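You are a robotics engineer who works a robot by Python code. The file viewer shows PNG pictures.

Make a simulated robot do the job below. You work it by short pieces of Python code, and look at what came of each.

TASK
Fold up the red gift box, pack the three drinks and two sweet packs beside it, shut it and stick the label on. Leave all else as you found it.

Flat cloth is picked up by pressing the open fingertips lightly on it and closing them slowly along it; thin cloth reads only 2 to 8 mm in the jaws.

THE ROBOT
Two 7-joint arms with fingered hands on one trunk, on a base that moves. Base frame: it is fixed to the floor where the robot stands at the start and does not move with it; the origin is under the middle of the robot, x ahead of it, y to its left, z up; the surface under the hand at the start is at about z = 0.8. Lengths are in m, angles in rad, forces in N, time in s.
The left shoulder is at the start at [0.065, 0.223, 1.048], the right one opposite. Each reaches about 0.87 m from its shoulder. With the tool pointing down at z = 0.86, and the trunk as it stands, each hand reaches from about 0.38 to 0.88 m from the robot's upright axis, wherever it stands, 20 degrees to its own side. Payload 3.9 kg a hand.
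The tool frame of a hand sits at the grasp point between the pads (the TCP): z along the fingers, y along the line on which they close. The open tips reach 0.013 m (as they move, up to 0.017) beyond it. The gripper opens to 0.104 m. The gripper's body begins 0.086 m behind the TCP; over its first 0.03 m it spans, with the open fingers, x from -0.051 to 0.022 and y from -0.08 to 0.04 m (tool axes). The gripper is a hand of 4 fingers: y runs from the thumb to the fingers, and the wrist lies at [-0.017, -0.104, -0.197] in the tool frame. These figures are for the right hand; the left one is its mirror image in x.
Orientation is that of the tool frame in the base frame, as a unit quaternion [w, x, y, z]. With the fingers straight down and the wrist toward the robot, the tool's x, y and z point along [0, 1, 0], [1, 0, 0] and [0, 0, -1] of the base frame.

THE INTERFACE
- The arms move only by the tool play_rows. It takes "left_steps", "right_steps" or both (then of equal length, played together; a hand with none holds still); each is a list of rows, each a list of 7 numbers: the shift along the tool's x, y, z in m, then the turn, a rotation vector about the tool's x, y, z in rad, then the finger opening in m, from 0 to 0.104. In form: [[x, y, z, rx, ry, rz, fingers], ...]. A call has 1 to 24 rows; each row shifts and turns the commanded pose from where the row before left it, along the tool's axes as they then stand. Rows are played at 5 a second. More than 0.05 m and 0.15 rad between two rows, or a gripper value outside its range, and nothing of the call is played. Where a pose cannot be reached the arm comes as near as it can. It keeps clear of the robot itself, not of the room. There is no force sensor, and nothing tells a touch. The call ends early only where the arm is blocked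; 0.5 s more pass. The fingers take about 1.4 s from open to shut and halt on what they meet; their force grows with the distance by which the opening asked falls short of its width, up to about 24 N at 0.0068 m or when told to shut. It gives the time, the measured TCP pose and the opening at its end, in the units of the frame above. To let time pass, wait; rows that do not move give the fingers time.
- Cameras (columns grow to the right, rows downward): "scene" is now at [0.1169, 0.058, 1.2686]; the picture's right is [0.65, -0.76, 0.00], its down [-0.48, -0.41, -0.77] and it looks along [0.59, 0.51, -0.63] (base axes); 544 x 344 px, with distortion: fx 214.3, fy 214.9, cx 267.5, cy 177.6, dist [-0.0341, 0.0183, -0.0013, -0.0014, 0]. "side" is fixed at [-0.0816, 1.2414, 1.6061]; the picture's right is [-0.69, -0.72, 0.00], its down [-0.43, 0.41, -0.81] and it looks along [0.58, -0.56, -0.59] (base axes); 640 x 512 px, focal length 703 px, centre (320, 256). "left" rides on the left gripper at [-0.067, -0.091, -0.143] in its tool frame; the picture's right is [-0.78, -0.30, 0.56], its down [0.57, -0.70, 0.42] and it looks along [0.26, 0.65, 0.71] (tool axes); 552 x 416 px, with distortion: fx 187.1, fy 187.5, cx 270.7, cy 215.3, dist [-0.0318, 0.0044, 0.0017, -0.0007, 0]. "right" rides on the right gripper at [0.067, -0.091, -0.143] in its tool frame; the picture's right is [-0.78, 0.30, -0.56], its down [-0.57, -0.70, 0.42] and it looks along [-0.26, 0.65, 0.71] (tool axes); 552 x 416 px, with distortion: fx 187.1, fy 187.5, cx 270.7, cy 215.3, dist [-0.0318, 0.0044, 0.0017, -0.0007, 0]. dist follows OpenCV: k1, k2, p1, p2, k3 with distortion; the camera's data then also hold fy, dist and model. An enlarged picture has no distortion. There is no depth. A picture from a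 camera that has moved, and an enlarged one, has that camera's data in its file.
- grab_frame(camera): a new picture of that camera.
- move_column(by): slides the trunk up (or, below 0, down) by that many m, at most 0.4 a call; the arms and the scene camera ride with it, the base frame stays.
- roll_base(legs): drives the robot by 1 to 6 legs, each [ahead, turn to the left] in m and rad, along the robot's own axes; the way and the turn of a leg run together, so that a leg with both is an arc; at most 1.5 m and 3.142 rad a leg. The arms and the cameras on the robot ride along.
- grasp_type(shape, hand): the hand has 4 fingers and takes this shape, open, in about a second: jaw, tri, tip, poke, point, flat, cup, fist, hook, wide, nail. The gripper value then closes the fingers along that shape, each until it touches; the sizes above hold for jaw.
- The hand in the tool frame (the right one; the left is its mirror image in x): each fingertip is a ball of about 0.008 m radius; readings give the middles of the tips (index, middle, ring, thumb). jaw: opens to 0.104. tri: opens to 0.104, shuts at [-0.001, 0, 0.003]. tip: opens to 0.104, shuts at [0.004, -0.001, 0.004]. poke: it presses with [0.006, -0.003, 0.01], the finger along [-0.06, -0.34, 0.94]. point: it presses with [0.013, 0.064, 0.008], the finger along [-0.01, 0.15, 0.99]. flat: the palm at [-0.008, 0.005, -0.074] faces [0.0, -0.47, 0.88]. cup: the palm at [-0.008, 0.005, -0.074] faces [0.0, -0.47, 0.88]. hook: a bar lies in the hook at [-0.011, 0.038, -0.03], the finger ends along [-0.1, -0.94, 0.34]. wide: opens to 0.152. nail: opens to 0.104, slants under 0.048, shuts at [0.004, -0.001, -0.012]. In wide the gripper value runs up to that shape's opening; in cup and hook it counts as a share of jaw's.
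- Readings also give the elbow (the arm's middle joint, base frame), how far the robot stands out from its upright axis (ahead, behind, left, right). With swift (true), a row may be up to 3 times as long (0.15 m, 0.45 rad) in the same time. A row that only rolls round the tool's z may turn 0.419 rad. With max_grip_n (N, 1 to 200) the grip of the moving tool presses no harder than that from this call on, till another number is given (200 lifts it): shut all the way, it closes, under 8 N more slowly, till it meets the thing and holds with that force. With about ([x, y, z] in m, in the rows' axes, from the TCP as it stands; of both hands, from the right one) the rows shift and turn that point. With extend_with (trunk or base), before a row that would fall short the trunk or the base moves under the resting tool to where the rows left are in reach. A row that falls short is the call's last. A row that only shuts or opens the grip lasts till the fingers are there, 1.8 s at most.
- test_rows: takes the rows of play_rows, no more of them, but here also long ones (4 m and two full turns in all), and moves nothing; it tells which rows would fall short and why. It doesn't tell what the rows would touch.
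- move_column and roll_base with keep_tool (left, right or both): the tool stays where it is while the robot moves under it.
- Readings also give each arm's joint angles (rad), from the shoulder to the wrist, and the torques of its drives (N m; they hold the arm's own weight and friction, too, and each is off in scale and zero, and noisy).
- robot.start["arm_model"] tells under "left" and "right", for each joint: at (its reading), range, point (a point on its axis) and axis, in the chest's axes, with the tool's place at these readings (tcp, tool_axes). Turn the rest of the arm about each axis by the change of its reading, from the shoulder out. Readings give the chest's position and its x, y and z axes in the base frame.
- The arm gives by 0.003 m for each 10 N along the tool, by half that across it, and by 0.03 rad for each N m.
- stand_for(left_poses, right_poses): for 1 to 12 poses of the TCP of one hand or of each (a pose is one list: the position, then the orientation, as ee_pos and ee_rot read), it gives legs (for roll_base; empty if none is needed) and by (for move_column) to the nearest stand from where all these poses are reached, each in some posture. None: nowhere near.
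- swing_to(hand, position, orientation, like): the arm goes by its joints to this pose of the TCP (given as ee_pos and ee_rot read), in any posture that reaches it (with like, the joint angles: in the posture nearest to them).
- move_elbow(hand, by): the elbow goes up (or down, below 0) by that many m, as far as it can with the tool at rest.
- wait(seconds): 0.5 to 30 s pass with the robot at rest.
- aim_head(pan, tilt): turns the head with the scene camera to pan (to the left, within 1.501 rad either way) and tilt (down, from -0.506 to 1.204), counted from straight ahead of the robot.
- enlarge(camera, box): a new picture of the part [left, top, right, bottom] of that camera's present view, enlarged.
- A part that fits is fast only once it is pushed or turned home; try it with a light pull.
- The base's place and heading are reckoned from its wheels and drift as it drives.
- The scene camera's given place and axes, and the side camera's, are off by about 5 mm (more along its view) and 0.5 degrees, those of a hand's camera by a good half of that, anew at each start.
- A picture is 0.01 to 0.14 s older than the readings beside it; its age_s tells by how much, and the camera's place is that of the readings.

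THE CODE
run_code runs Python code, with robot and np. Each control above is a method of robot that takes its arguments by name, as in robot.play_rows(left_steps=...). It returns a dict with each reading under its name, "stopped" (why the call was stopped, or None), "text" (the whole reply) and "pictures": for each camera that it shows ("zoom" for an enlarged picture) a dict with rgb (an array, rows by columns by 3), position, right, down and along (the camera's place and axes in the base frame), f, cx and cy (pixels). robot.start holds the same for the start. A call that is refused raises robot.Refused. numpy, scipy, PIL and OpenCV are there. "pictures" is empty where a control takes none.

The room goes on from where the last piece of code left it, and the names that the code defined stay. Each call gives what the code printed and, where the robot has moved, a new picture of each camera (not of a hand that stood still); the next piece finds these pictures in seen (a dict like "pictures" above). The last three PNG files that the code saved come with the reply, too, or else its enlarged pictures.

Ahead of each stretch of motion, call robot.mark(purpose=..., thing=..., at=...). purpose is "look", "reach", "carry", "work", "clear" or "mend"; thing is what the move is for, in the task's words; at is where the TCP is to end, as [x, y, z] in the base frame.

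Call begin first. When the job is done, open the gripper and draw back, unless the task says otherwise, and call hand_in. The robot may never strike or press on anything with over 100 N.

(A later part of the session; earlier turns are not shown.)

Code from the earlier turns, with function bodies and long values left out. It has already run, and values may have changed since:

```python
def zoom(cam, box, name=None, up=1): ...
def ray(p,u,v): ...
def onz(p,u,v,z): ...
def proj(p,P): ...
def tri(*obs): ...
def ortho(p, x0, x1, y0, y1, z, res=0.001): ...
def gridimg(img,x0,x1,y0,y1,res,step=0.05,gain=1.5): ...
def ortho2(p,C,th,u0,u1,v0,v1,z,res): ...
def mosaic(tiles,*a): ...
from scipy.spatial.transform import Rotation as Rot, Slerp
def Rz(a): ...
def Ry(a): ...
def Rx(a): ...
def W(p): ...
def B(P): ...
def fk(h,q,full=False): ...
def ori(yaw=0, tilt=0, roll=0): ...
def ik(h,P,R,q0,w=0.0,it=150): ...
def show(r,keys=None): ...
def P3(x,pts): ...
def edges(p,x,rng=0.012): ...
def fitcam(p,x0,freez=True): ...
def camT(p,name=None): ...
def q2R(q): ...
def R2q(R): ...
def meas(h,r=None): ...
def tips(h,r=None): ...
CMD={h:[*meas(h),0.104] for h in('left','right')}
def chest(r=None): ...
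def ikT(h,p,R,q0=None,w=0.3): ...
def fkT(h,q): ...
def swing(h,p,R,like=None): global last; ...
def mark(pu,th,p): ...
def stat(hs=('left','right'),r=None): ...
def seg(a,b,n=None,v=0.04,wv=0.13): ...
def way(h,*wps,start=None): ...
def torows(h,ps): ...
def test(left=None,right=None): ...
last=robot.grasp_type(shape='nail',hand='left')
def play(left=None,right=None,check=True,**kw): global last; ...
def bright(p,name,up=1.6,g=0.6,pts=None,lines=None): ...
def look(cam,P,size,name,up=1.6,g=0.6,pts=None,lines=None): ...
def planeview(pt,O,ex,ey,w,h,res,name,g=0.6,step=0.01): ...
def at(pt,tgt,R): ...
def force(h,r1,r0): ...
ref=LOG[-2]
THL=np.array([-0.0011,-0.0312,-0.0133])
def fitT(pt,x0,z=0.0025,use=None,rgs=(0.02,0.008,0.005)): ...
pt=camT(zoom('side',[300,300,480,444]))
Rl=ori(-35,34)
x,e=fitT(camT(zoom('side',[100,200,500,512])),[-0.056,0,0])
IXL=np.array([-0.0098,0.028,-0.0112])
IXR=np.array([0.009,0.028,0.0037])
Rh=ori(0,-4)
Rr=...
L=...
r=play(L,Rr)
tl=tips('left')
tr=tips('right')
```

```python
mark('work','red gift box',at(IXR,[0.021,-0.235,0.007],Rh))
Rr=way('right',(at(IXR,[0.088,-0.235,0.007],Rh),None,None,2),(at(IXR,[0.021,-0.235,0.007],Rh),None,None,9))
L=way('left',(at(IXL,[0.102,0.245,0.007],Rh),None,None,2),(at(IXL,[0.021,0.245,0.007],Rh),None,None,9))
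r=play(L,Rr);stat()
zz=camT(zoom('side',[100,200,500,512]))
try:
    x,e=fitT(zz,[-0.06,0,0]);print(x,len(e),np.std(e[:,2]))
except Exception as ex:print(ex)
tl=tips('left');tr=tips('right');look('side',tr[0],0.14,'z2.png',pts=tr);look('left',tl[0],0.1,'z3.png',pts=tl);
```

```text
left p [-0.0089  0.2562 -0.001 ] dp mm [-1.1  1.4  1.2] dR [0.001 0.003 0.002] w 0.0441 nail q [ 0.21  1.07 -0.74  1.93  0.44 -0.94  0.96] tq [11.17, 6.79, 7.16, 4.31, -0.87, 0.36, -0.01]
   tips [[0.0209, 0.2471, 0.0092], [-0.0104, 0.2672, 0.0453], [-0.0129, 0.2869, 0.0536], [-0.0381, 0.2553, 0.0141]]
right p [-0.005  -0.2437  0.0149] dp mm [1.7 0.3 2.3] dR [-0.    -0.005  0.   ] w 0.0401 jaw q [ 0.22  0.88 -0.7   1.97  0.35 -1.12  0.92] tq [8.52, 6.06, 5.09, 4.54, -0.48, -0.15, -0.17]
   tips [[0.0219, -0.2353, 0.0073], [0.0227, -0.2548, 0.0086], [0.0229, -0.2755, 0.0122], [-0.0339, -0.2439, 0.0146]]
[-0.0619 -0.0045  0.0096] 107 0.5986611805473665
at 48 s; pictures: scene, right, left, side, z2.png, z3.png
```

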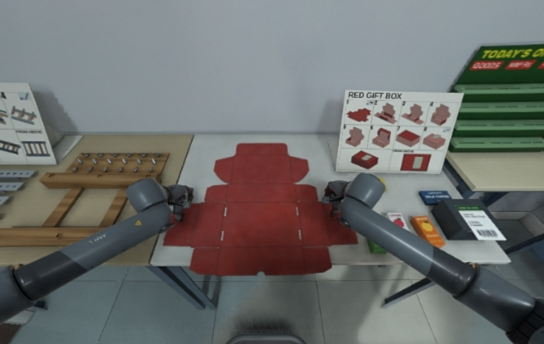

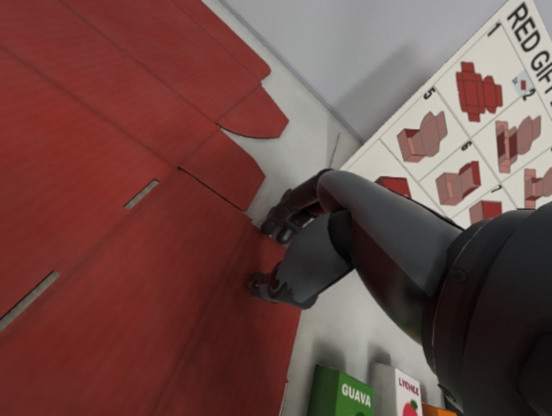

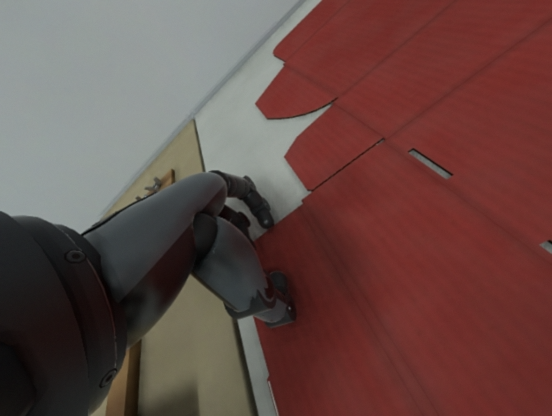

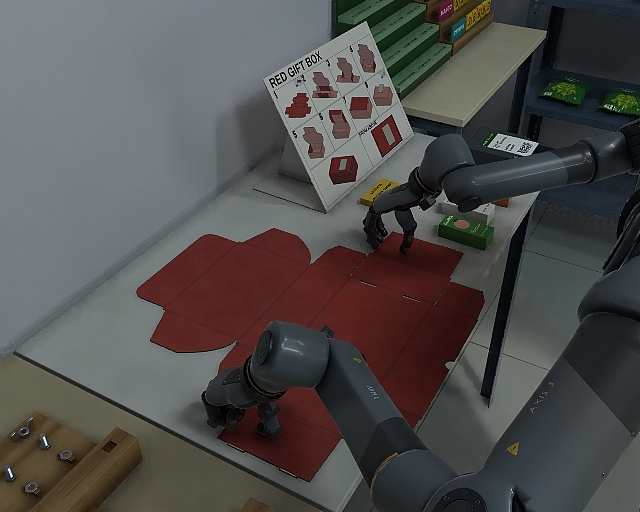

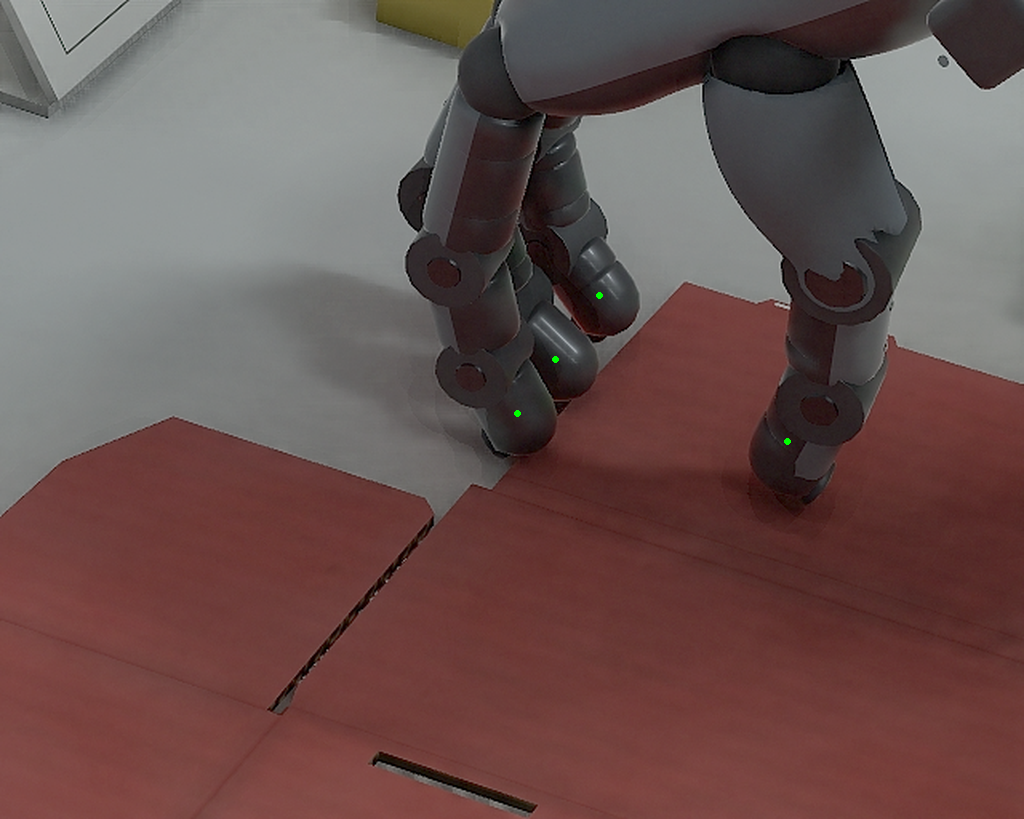

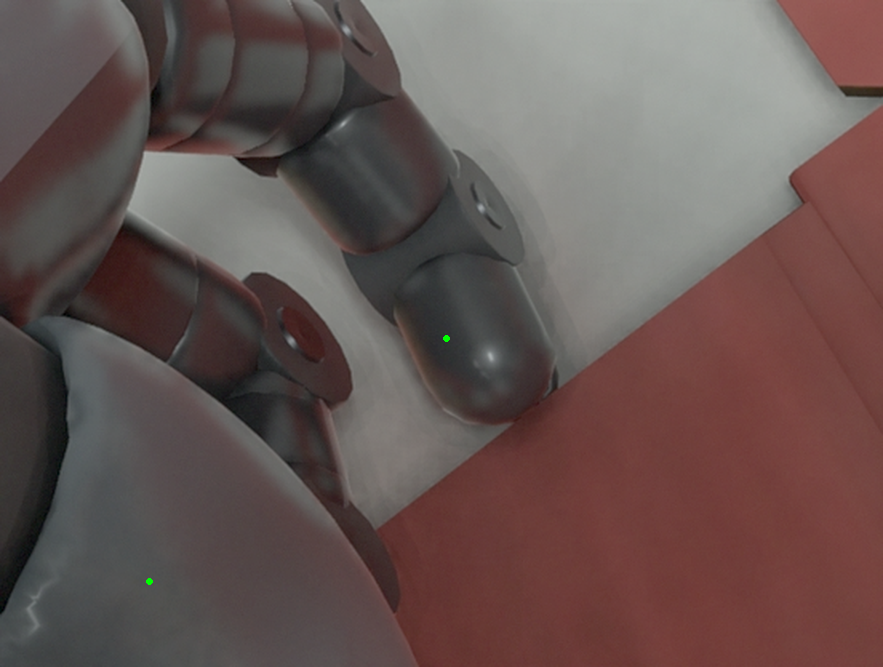

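```python
BX=np.array([-0.062,-0.0045,0.0096])
def b2t(p): return Rz(BX[2])@np.array(p,float)+[BX[0],BX[1],0]
def t2b(p): return Rz(BX[2]).T@(np.array(p,float)-[BX[0],BX[1],0])
def arcF(th,r=0.073,d=0.011,v=0.055):
    a=np.radians(th);return b2t([-0.0815-r*np.cos(a)-d*np.sin(a),v,0.001+r*np.sin(a)-d*np.cos(a)])
Rl=ori(-35,34)
mark('reach','red gift box front wall',at(THL,arcF(0,d=0.014),Rl))
Rr=way('right',(at(IXR,[0.027,-0.235,0.035],Rh),None,None,2),(b2t([0.02,-0.06,0.035]),ori(83,-1),0.104,12),(b2t([0.02,-0.06,0.017]),None,None,2),(b2t([0.02,-0.06,0.006]),None,None,3))
L=way('left',(at(IXL,[0.027,0.245,0.035],Rh),None,None,2),(at(THL,[-0.25,0.075,0.035],Rl),Rl,None,10),(at(THL,[-0.25,0.072,-0.013],Rl),None,None,3),(at(THL,arcF(0,d=0.014),Rl),None,None,4))
r=play(L,Rr);stat();refL=r
tl=tips('left');look('left',tl[3],0.1,'z3.png',pts=tl);
```

```text
left p [-0.1897  0.0308 -0.0045] dp mm [-0.6 -0.   2.1] dR [-0.001 -0.001  0.003] w 0.0441 nail q [-0.64  0.48 -0.62  2.01 -0.85  0.03  0.85] tq [-0.79, 1.02, 0.32, 8.05, -0.35, 0.71, 0.04]
   tips [[-0.181, 0.0135, 0.0219], [-0.2079, 0.0569, 0.031], [-0.2024, 0.077, 0.0359], [-0.2167, 0.0485, -0.0108]]
right p [-0.0415 -0.0628  0.0143] dp mm [-0.1  1.5  8.3] dR [ 0.031 -0.015  0.003] w 0.0968 jaw q [ 0.65  0.8  -0.99  1.83  1.29 -0.91 -0.55] tq [7.85, 3.84, 2.66, 1.06, -0.68, -0.63, -0.03]
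   tips [[-0.0468, -0.002, 0.0125], [-0.0231, -0.0053, 0.012], [-0.0001, -0.0081, 0.0149], [-0.0486, -0.1222, 0.0127]]
at 54 s; pictures: scene, right, left, side, z3.png
```

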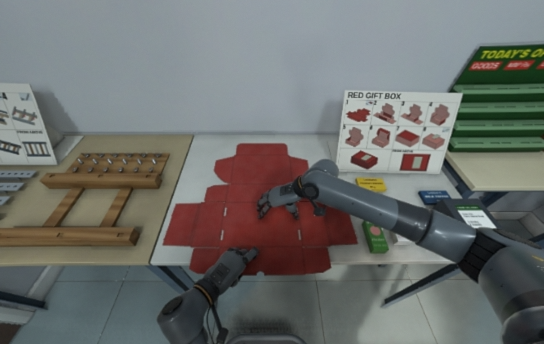

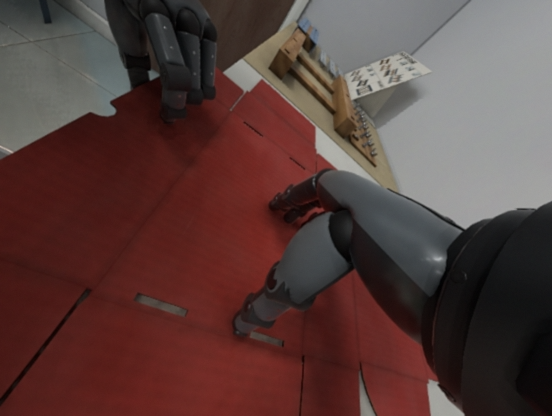

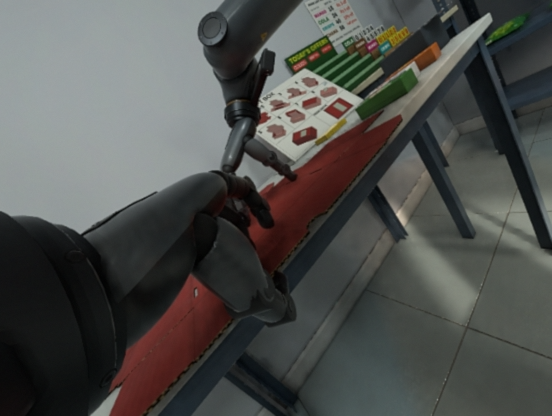

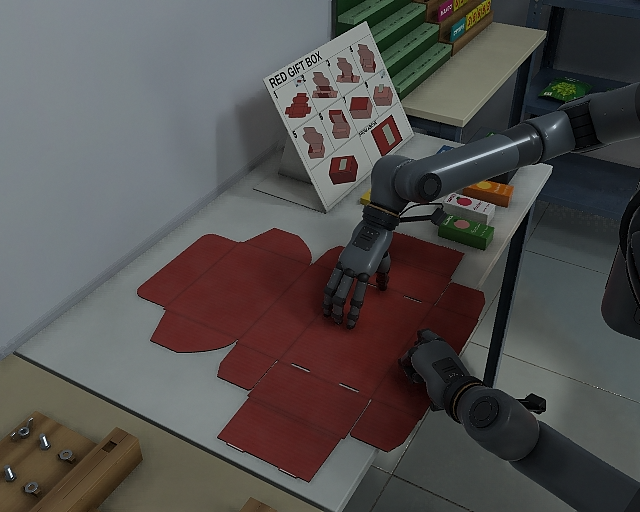

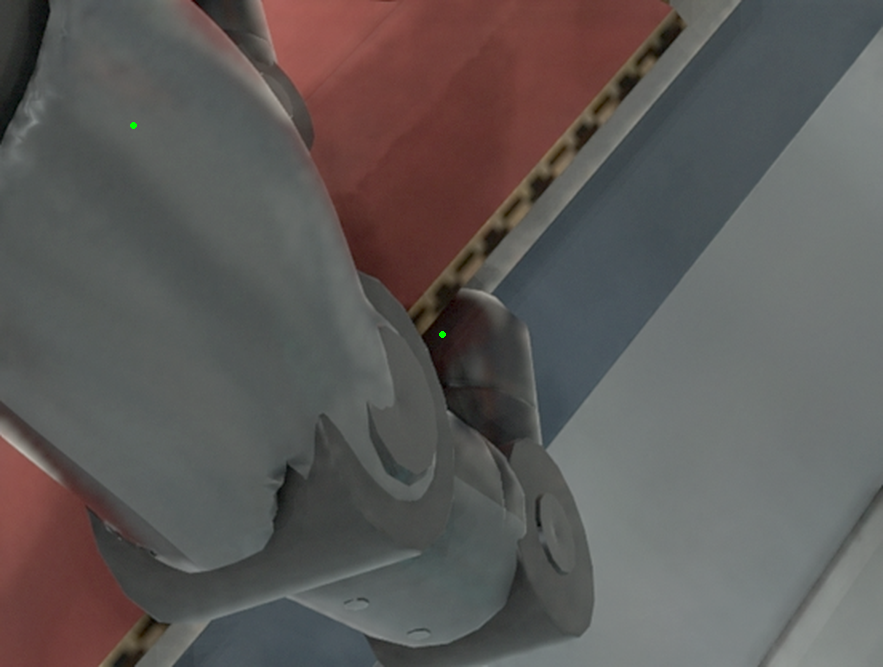

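```python
def arcrows(t0,t1,step=7.5):
    out=[]
    for th in np.linspace(t0,t1,int(np.ceil(abs(t1-t0)/step))+1)[1:]:
        R=ori(-35,34-14*min(th,100)/100);out.append((at(THL,arcF(th,r=0.073-0.006*min(th,45)/45),R),R,0.044))
    return out
mark('work','red gift box front wall',arcrows(0,105)[-1][0])
r=play(arcrows(0,52));stat();print(force('left',r,refL),force('right',r,refL))
tl=tips('left');look('side',b2t([-0.1,0.12,0.03]),0.25,'z3.png',pts=tl);
```

```text
left p [-0.1678  0.0308  0.0466] dp mm [-2.2  0.  -2.6] dR [-0.002 -0.001  0.003] w 0.0433 nail q [-0.3   0.87 -0.87  2.25 -0.62 -0.44  1.02] tq [5.5, 1.15, 4.63, 9.59, -1.16, 0.89, 0.07]
   tips [[-0.1564, 0.0117, 0.0706], [-0.1821, 0.0542, 0.0855], [-0.1761, 0.074, 0.0913], [-0.1944, 0.0495, 0.0445]]
right p [-0.0393 -0.0617  0.0152] dp mm [2.1 2.6 9.2] dR [ 0.032 -0.018 -0.005] w 0.0961 jaw q [ 0.65  0.8  -0.99  1.83  1.28 -0.91 -0.55] tq [6.19, 3.22, 0.68, 1.61, -0.25, -1.53, -0.16]
   tips [[-0.0441, -0.0008, 0.0134], [-0.0203, -0.0017, 0.0136], [0.0025, -0.0073, 0.016], [-0.0475, -0.1227, 0.0134]]
[-12.    2.   -2.9] [3.9 0.9 0.9]
at 56 s; pictures: scene, right, left, side, z3.png
```

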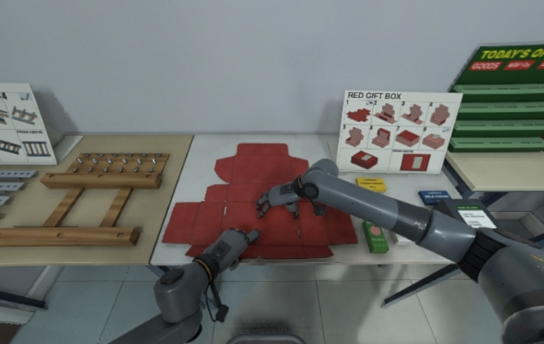

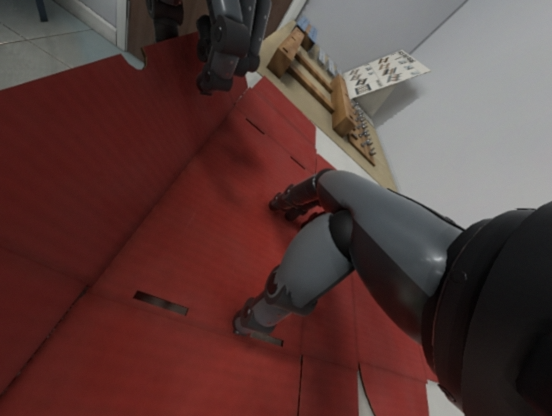

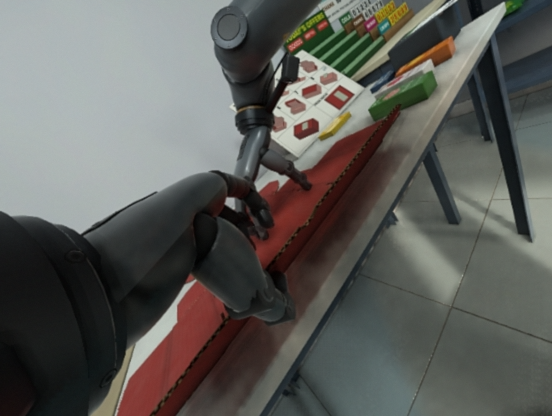

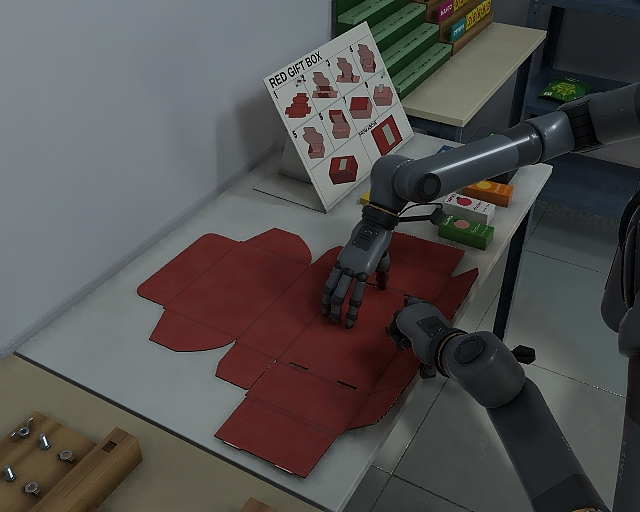

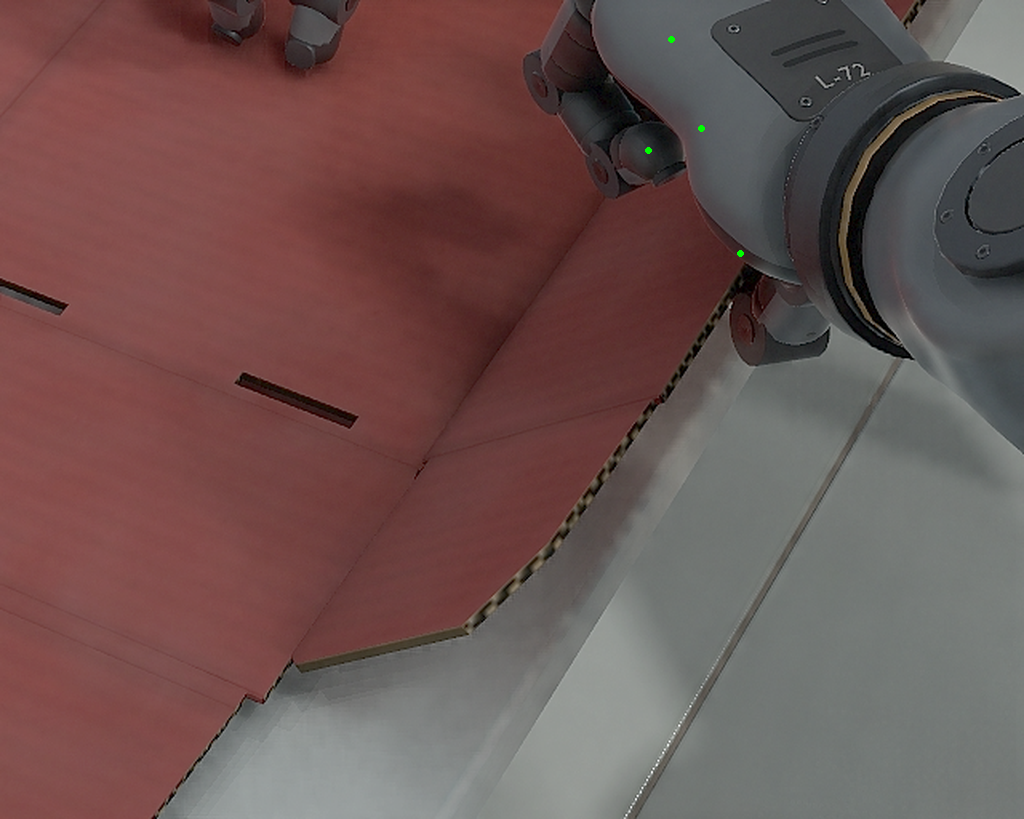

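```python
Rr=way('right',(b2t([0.02,-0.06,0.0]),None,None,2))
r=play([tuple(CMD['left'])]+arcrows(52,112),Rr);stat();print(force('left',r,refL),force('right',r,refL))
# wire model of the blank
def mir(P,s): return np.array(P,float)*[1,s,1]
def hinge(P,pt,ax,deg): return (np.array(P,float)-pt)@Rot.from_rotvec(np.array(ax,float)*np.radians(deg)).as_matrix().T+pt
def z0(P): return np.c_[np.array(P,float),np.full(len(P),0.00125)]
ANG=dict(F=0,K=0,eFL=0,eFR=0,eKL=0,eKR=0,SL=0,SR=0,bL=0,bR=0,iL=0,iR=0,D=0,fL=0,fR=0,T=0)
def model(A=None,bx=None):
    A={**ANG,**(A or {})};bx=BX if bx is None else bx;M={};h=0.00125
    M['floor']=z0([(-.0815,.1275),(.0815,.1275),(.0815,-.1275),(-.0815,-.1275)])
    F=lambda P:hinge(P,np.array([-.0815,0,h]),[0,1,0],A['F']);K=lambda P:hinge(P,np.array([.0815,0,h]),[0,-1,0],A['K'])
    M['front']=F(z0([(-.0815,.125),(-.1647,.125),(-.1647,-.125),(-.0815,-.125)]))
    M['back']=K(z0([(.0815,.125),(.164,.125),(.164,-.125),(.0815,-.125)]))
    D=lambda P:K(hinge(P,np.array([.164,0,h]),[0,-1,0],A['D']))
    M['lid']=D(z0([(.164,.117),(.324,.117),(.324,-.117),(.164,-.117)]))
    M['tuck']=D(hinge(z0([(.324,.1125),(.38,.1125),(.4,.092),(.4,-.092),(.38,-.1125),(.324,-.1125)]),np.array([.324,0,h]),[0,-1,0],A['T']))
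    for s,n in((1,'L'),(-1,'R')):
        ear=np.array([(.0845,.125),(.1628,.125),(.159,.1766),(.1465,.2018),(.088,.2018),(.0845,.198)])
        M['earF'+n]=F(hinge(mir(z0(ear*[-1,1]),s),np.array([0,s*.125,h]),[s,0,0],A['eF'+n]))
        M['earK'+n]=K(hinge(mir(z0(ear),s),np.array([0,s*.125,h]),[s,0,0],A['eK'+n]))
        S=lambda P:hinge(P,np.array([0,s*.1275,h]),[s,0,0],A['S'+n]);b=lambda P:S(hinge(P,np.array([0,s*.2112,h]),[s,0,0],A['b'+n]))
        M['outer'+n]=S(mir(z0([(-.083,.1275),(-.083,.2112),(.083,.2112),(.083,.1275)]),s))
        M['inner'+n]=b(hinge(mir(z0([(-.079,.2172),(-.0758,.2984),(.0758,.2984),(.079,.2172)]),s),np.array([0,s*.2172,h]),[s,0,0],A['i'+n]))
        M['flap'+n]=D(hinge(mir(z0([(.166,.117),(.168,.129),(.174,.14),(.185,.155),(.197,.167),(.215,.18),(.234,.191),(.291,.191),(.317,.117)]),s),np.array([0,s*.117,h]),[s,0,0],A['f'+n]))
    return {k:v@Rz(bx[2]).T+[bx[0],bx[1],0] for k,v in M.items()}
def wires(A=None,bx=None): return [np.vstack([v,v[:1]]) for v in model(A,bx).values()]
look('side',b2t([-0.05,0.05,0.03]),0.4,'z1.png',lines=wires(dict(F=108)));
look('right',b2t([-0.08,0.0,0.03]),0.4,'z2.png',lines=wires(dict(F=108)));
```

```text
left p [-0.1038  0.0313  0.0681] dp mm [-3.  -0.1  2.7] dR [-0.002  0.002  0.005] w 0.0436 nail q [ 0.09  0.95 -0.96  2.27 -0.17 -0.68  0.92] tq [8.43, 3.64, 6.78, 6.4, -1.2, 0.38, -0.12]
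   tips [[-0.0901, 0.0107, 0.0896], [-0.1142, 0.052, 0.1097], [-0.1075, 0.0714, 0.1162], [-0.1318, 0.0491, 0.0693]]
right p [-0.0389 -0.0601  0.0139] dp mm [ 2.6  4.2 13.9] dR [ 0.039 -0.023 -0.001] w 0.0929 jaw q [ 0.64  0.79 -0.99  1.82  1.28 -0.9  -0.56] tq [3.11, 7.15, -0.86, -0.85, -0.62, -2.59, -0.2]
   tips [[-0.0439, 0.0007, 0.0125], [-0.0212, -0.0016, 0.012], [0.0027, -0.0056, 0.0153], [-0.0466, -0.1167, 0.0121]]
[-17.5   0.4  -1.5] [4.6 6.2 4.8]
at 62 s; pictures: scene, left, side, z1.png, z2.png
```

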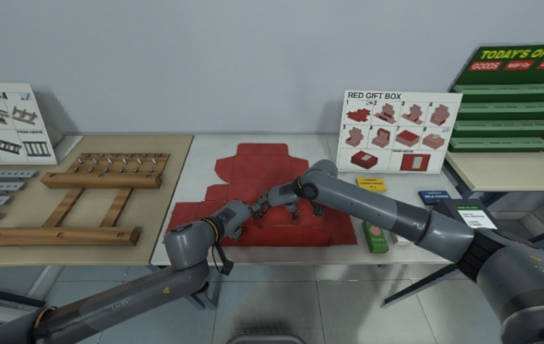

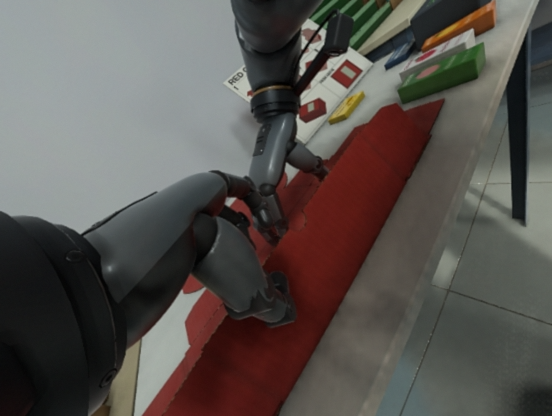

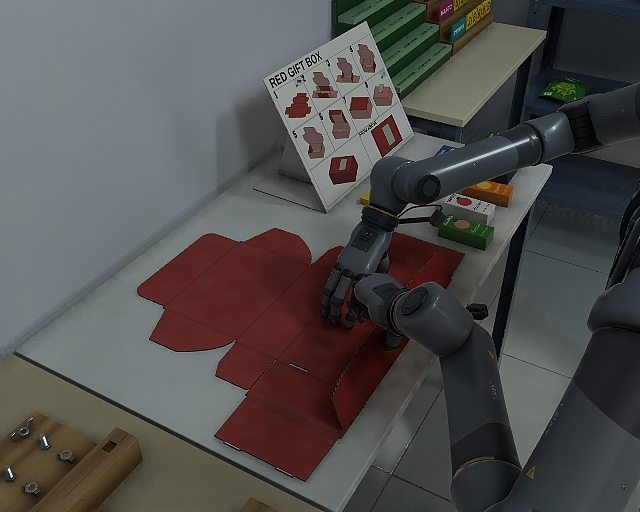

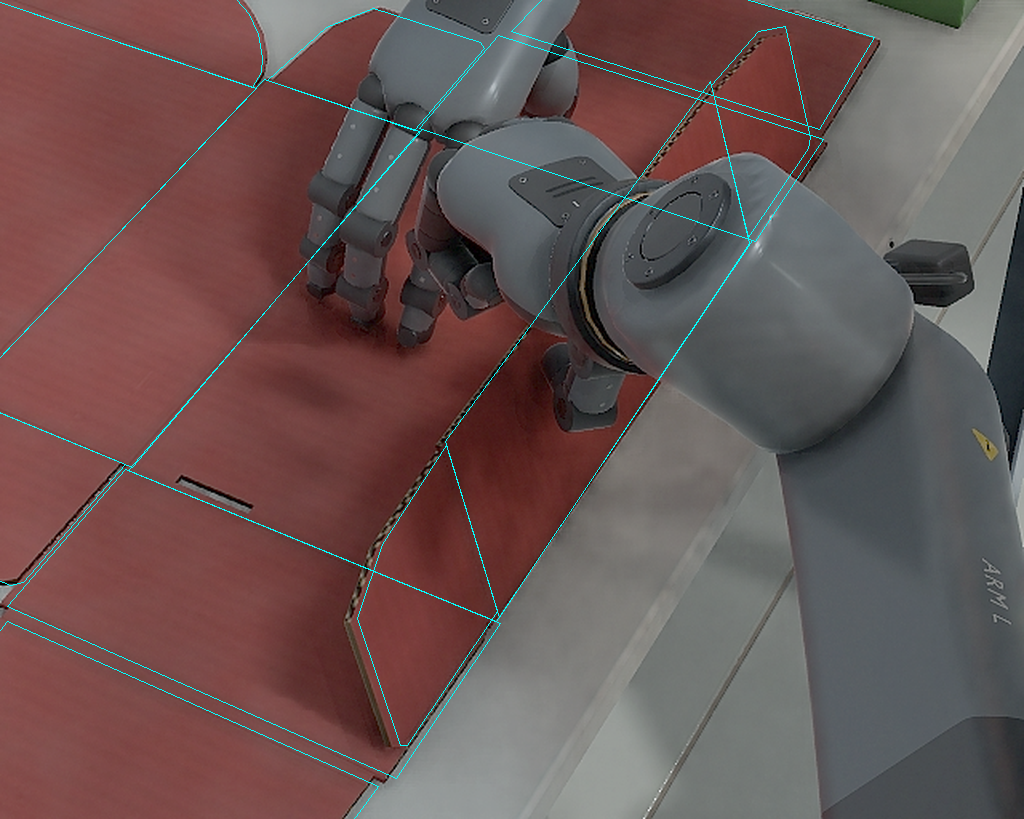

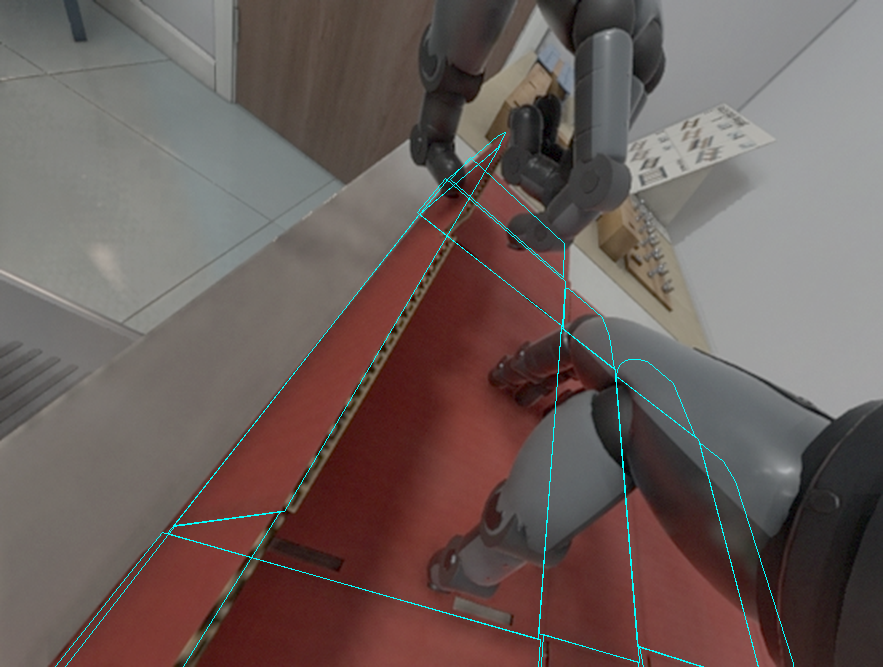

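```python
r=play(arcrows(112,66,9));stat()
look('side',b2t([-0.05,0.05,0.03]),0.4,'z1.png',lines=wires(dict(F=80)));
look('right',b2t([-0.08,0.0,0.03]),0.4,'z2.png',lines=wires(dict(F=80)));
```

```text
left p [-0.1536  0.0318  0.059 ] dp mm [-0.6  1.   0.3] dR [-0.002 -0.003  0.   ] w 0.0431 nail q [-0.18  0.92 -0.91  2.29 -0.49 -0.53  1.  ] tq [3.68, 2.5, 3.81, 7.63, -0.91, 0.7, 0.06]
   tips [[-0.1416, 0.0122, 0.0823], [-0.1669, 0.0545, 0.0987], [-0.1606, 0.0741, 0.1047], [-0.1815, 0.0498, 0.0573]]
right p [-0.0389 -0.0598  0.0131] dp mm [ 2.6  4.5 13.1] dR [ 0.038 -0.023  0.001] w 0.0919 jaw q [ 0.64  0.79 -0.99  1.82  1.28 -0.9  -0.56] tq [3.85, 6.82, -0.6, -1.48, -0.79, -2.67, -0.13]
   tips [[-0.044, 0.001, 0.0116], [-0.0213, -0.0012, 0.011], [0.0026, -0.0052, 0.0144], [-0.0465, -0.1164, 0.0114]]
at 69 s; pictures: scene, left, side, z1.png, z2.png
```

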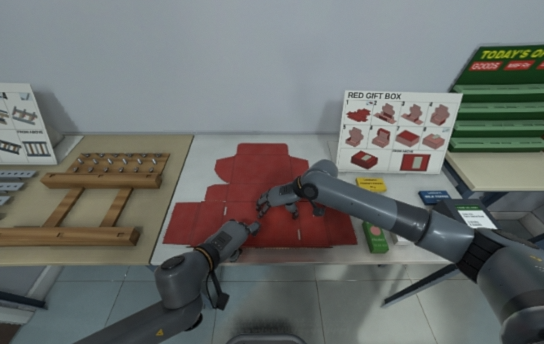

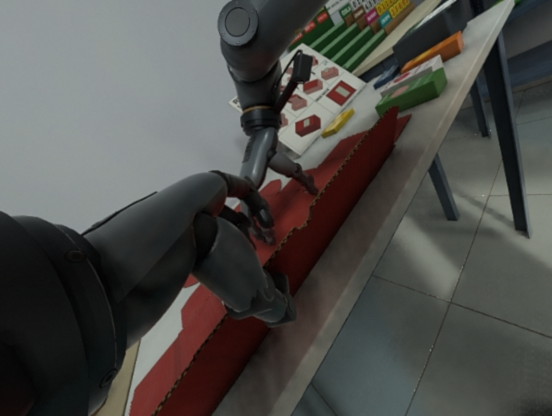

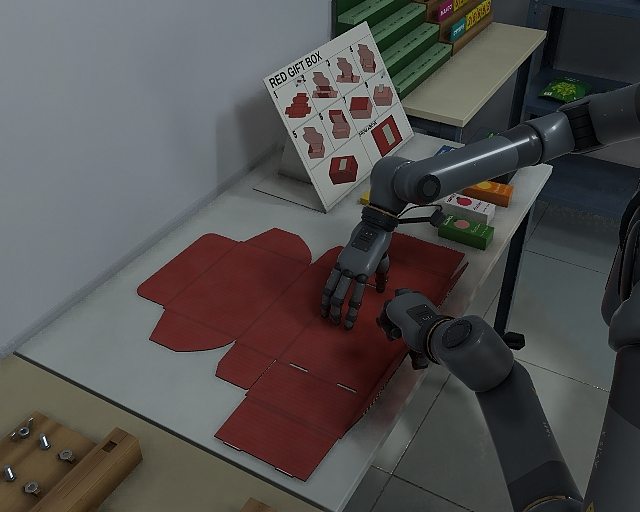

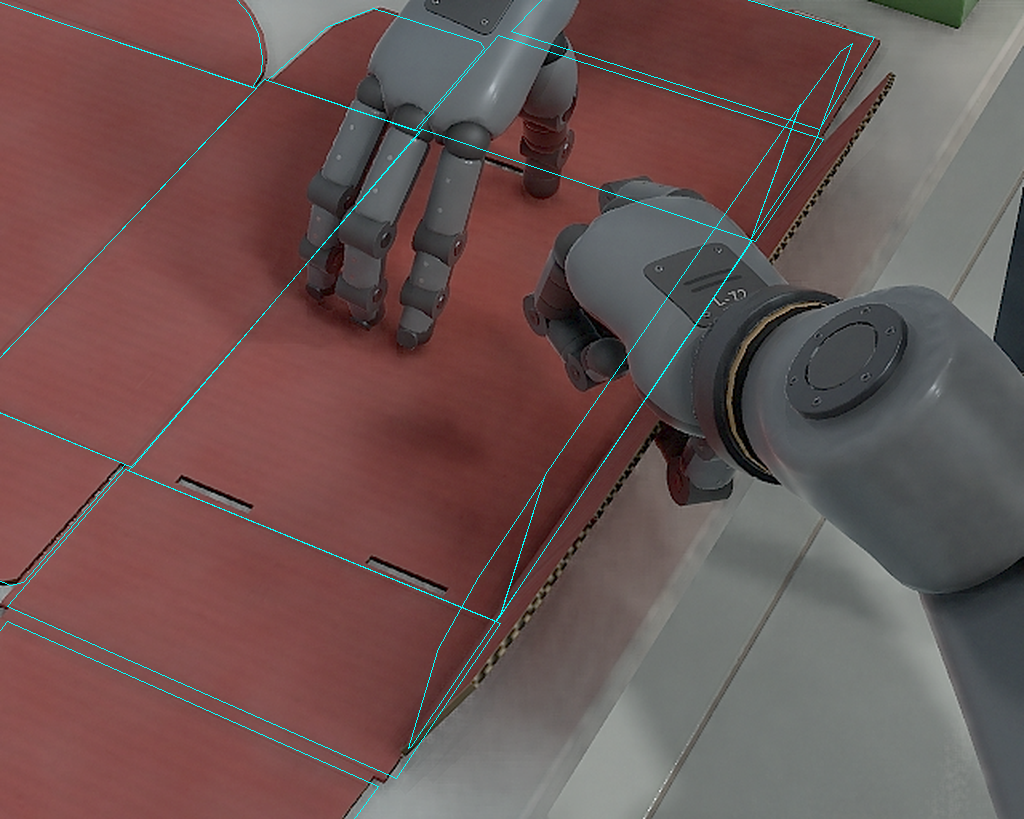

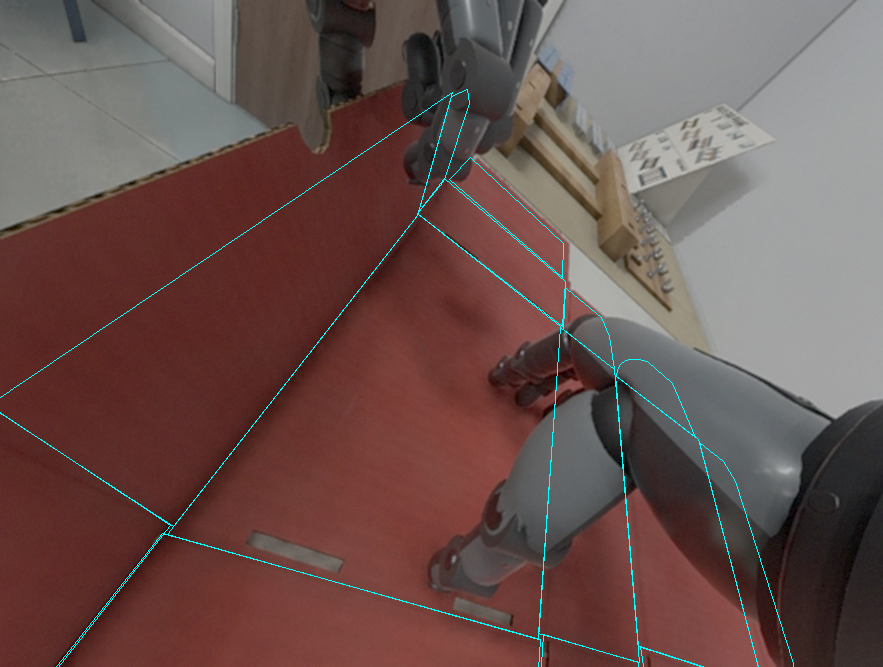

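```python
tl=tips('left');look('left',tl[3],0.08,'z1.png',pts=tl);
look('right',b2t([-0.11,0.05,0.07]),0.12,'z2.png',lines=wires(dict(F=65)),pts=tl);
look('side',b2t([-0.11,0.1,0.05]),0.2,'z3.png',lines=wires(dict(F=65)),pts=tl);
```

```text
at 73 s; pictures: z1.png, z2.png, z3.png
```

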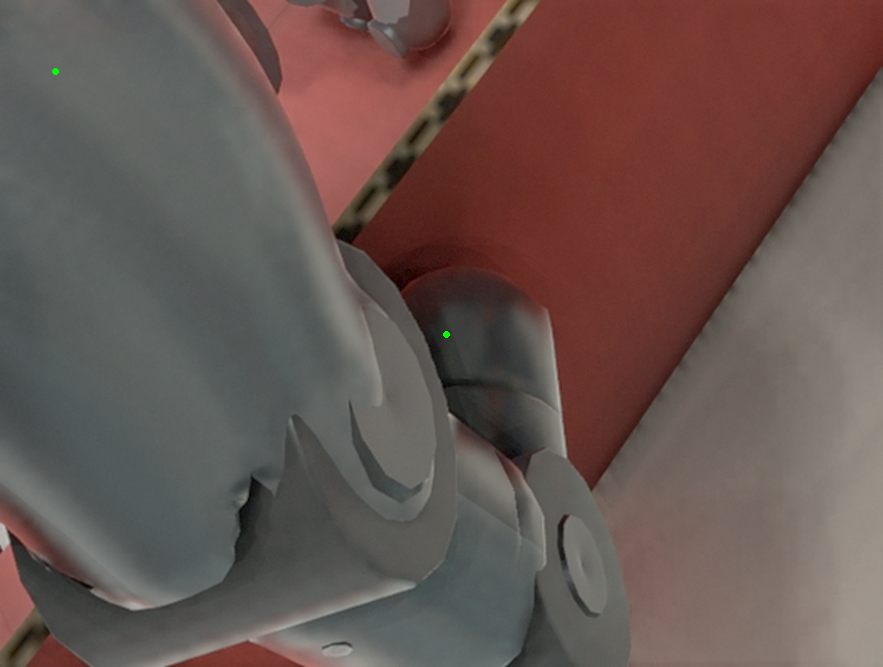

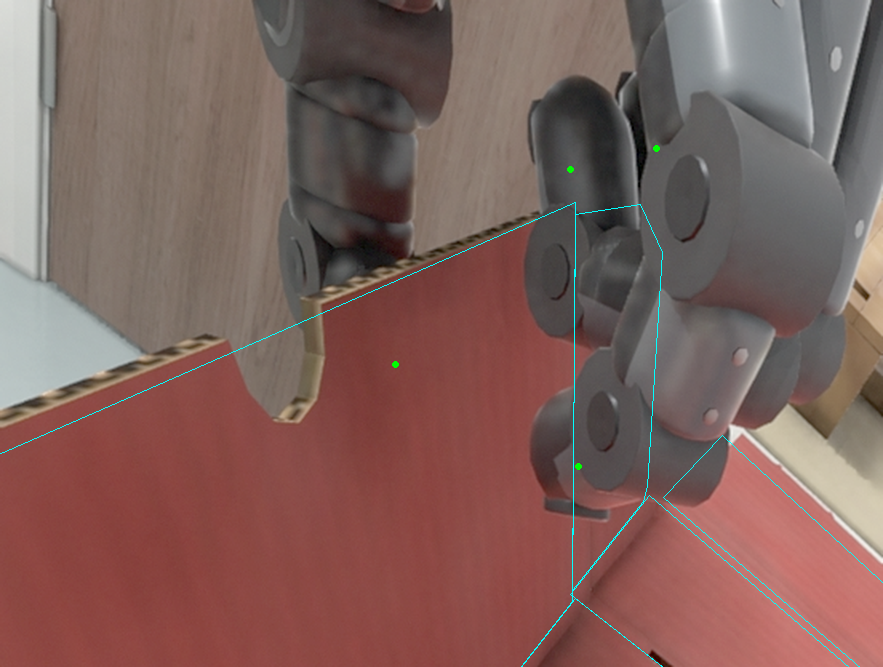

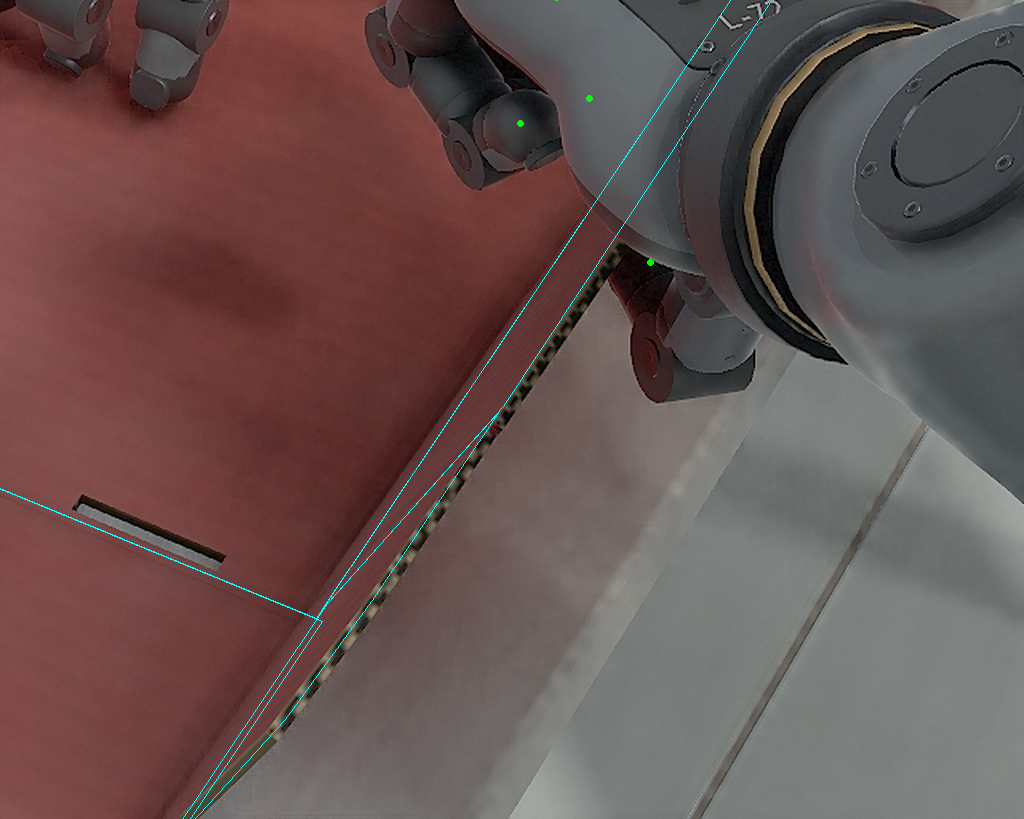

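```python
BX=np.array([-0.0608,-0.0035,0.004])
def arc2(th):
    k=np.clip((th-66)/60,0,1);R=ori(-35+20*k,24.8-8*k);return (at(THL,arcF(th,r=0.067-0.004*k,v=0.055+0.025*k),R),R,0.044)
mark('work','red gift box front wall',arc2(145)[0])
r=play([arc2(t) for t in np.linspace(74,145,10)]);stat()
look('side',b2t([-0.05,0.05,0.03]),0.4,'z1.png',lines=wires(dict(F=143)));
r=play([arc2(t) for t in np.linspace(135,74,7)]);stat()
look('side',b2t([-0.05,0.05,0.03]),0.4,'z2.png',lines=wires(dict(F=85)));
look('right',b2t([-0.08,0.0,0.03]),0.4,'z3.png',lines=wires(dict(F=85)));
```

```text
left p [-0.0683  0.0684  0.0483] dp mm [-3.9 -0.3  5.9] dR [ 0.004 -0.002  0.008] w 0.0441 nail q [ 0.03  0.76 -0.88  2.15 -0.28 -0.93  1.04] tq [8.67, 3.23, 6.21, 4.0, -1.01, 0.12, -0.16]
   tips [[-0.0473, 0.0533, 0.0684], [-0.0831, 0.0834, 0.0911], [-0.0832, 0.1037, 0.0979], [-0.1001, 0.0766, 0.0519]]
right p [-0.0391 -0.0603  0.0132] dp mm [ 2.3  4.  13.2] dR [ 0.037 -0.027 -0.003] w 0.0919 jaw q [ 0.64  0.79 -1.    1.82  1.28 -0.9  -0.55] tq [3.15, 6.18, -1.14, 0.06, -0.24, -2.85, -0.13]
   tips [[-0.044, 0.0006, 0.0117], [-0.0213, -0.0018, 0.0112], [0.0026, -0.0059, 0.0146], [-0.0467, -0.1155, 0.0113]]
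left p [-0.1434  0.038   0.0638] dp mm [-1.3  0.8  1.6] dR [ 0.002  0.001 -0.003] w 0.0439 nail q [-0.16  0.92 -0.9   2.3  -0.44 -0.6   0.98] tq [4.51, 3.46, 3.82, 7.48, -0.79, 0.65, 0.08]
   tips [[-0.1302, 0.0187, 0.0866], [-0.1569, 0.0596, 0.1041], [-0.1514, 0.0794, 0.1102], [-0.1721, 0.0552, 0.0637]]
right p [-0.0386 -0.0599  0.0133] dp mm [ 2.8  4.4 13.3] dR [ 0.04  -0.021  0.001] w 0.0925 jaw q [ 0.65  0.79 -0.99  1.82  1.29 -0.9  -0.56] tq [3.77, 6.79, -1.03, -1.45, -0.71, -2.45, -0.15]
   tips [[-0.0437, 0.0009, 0.012], [-0.021, -0.0013, 0.0114], [0.0029, -0.0053, 0.0146], [-0.0472, -0.1162, 0.0107]]
at 80 s; pictures: scene, left, side, z1.png, z2.png, z3.png
```

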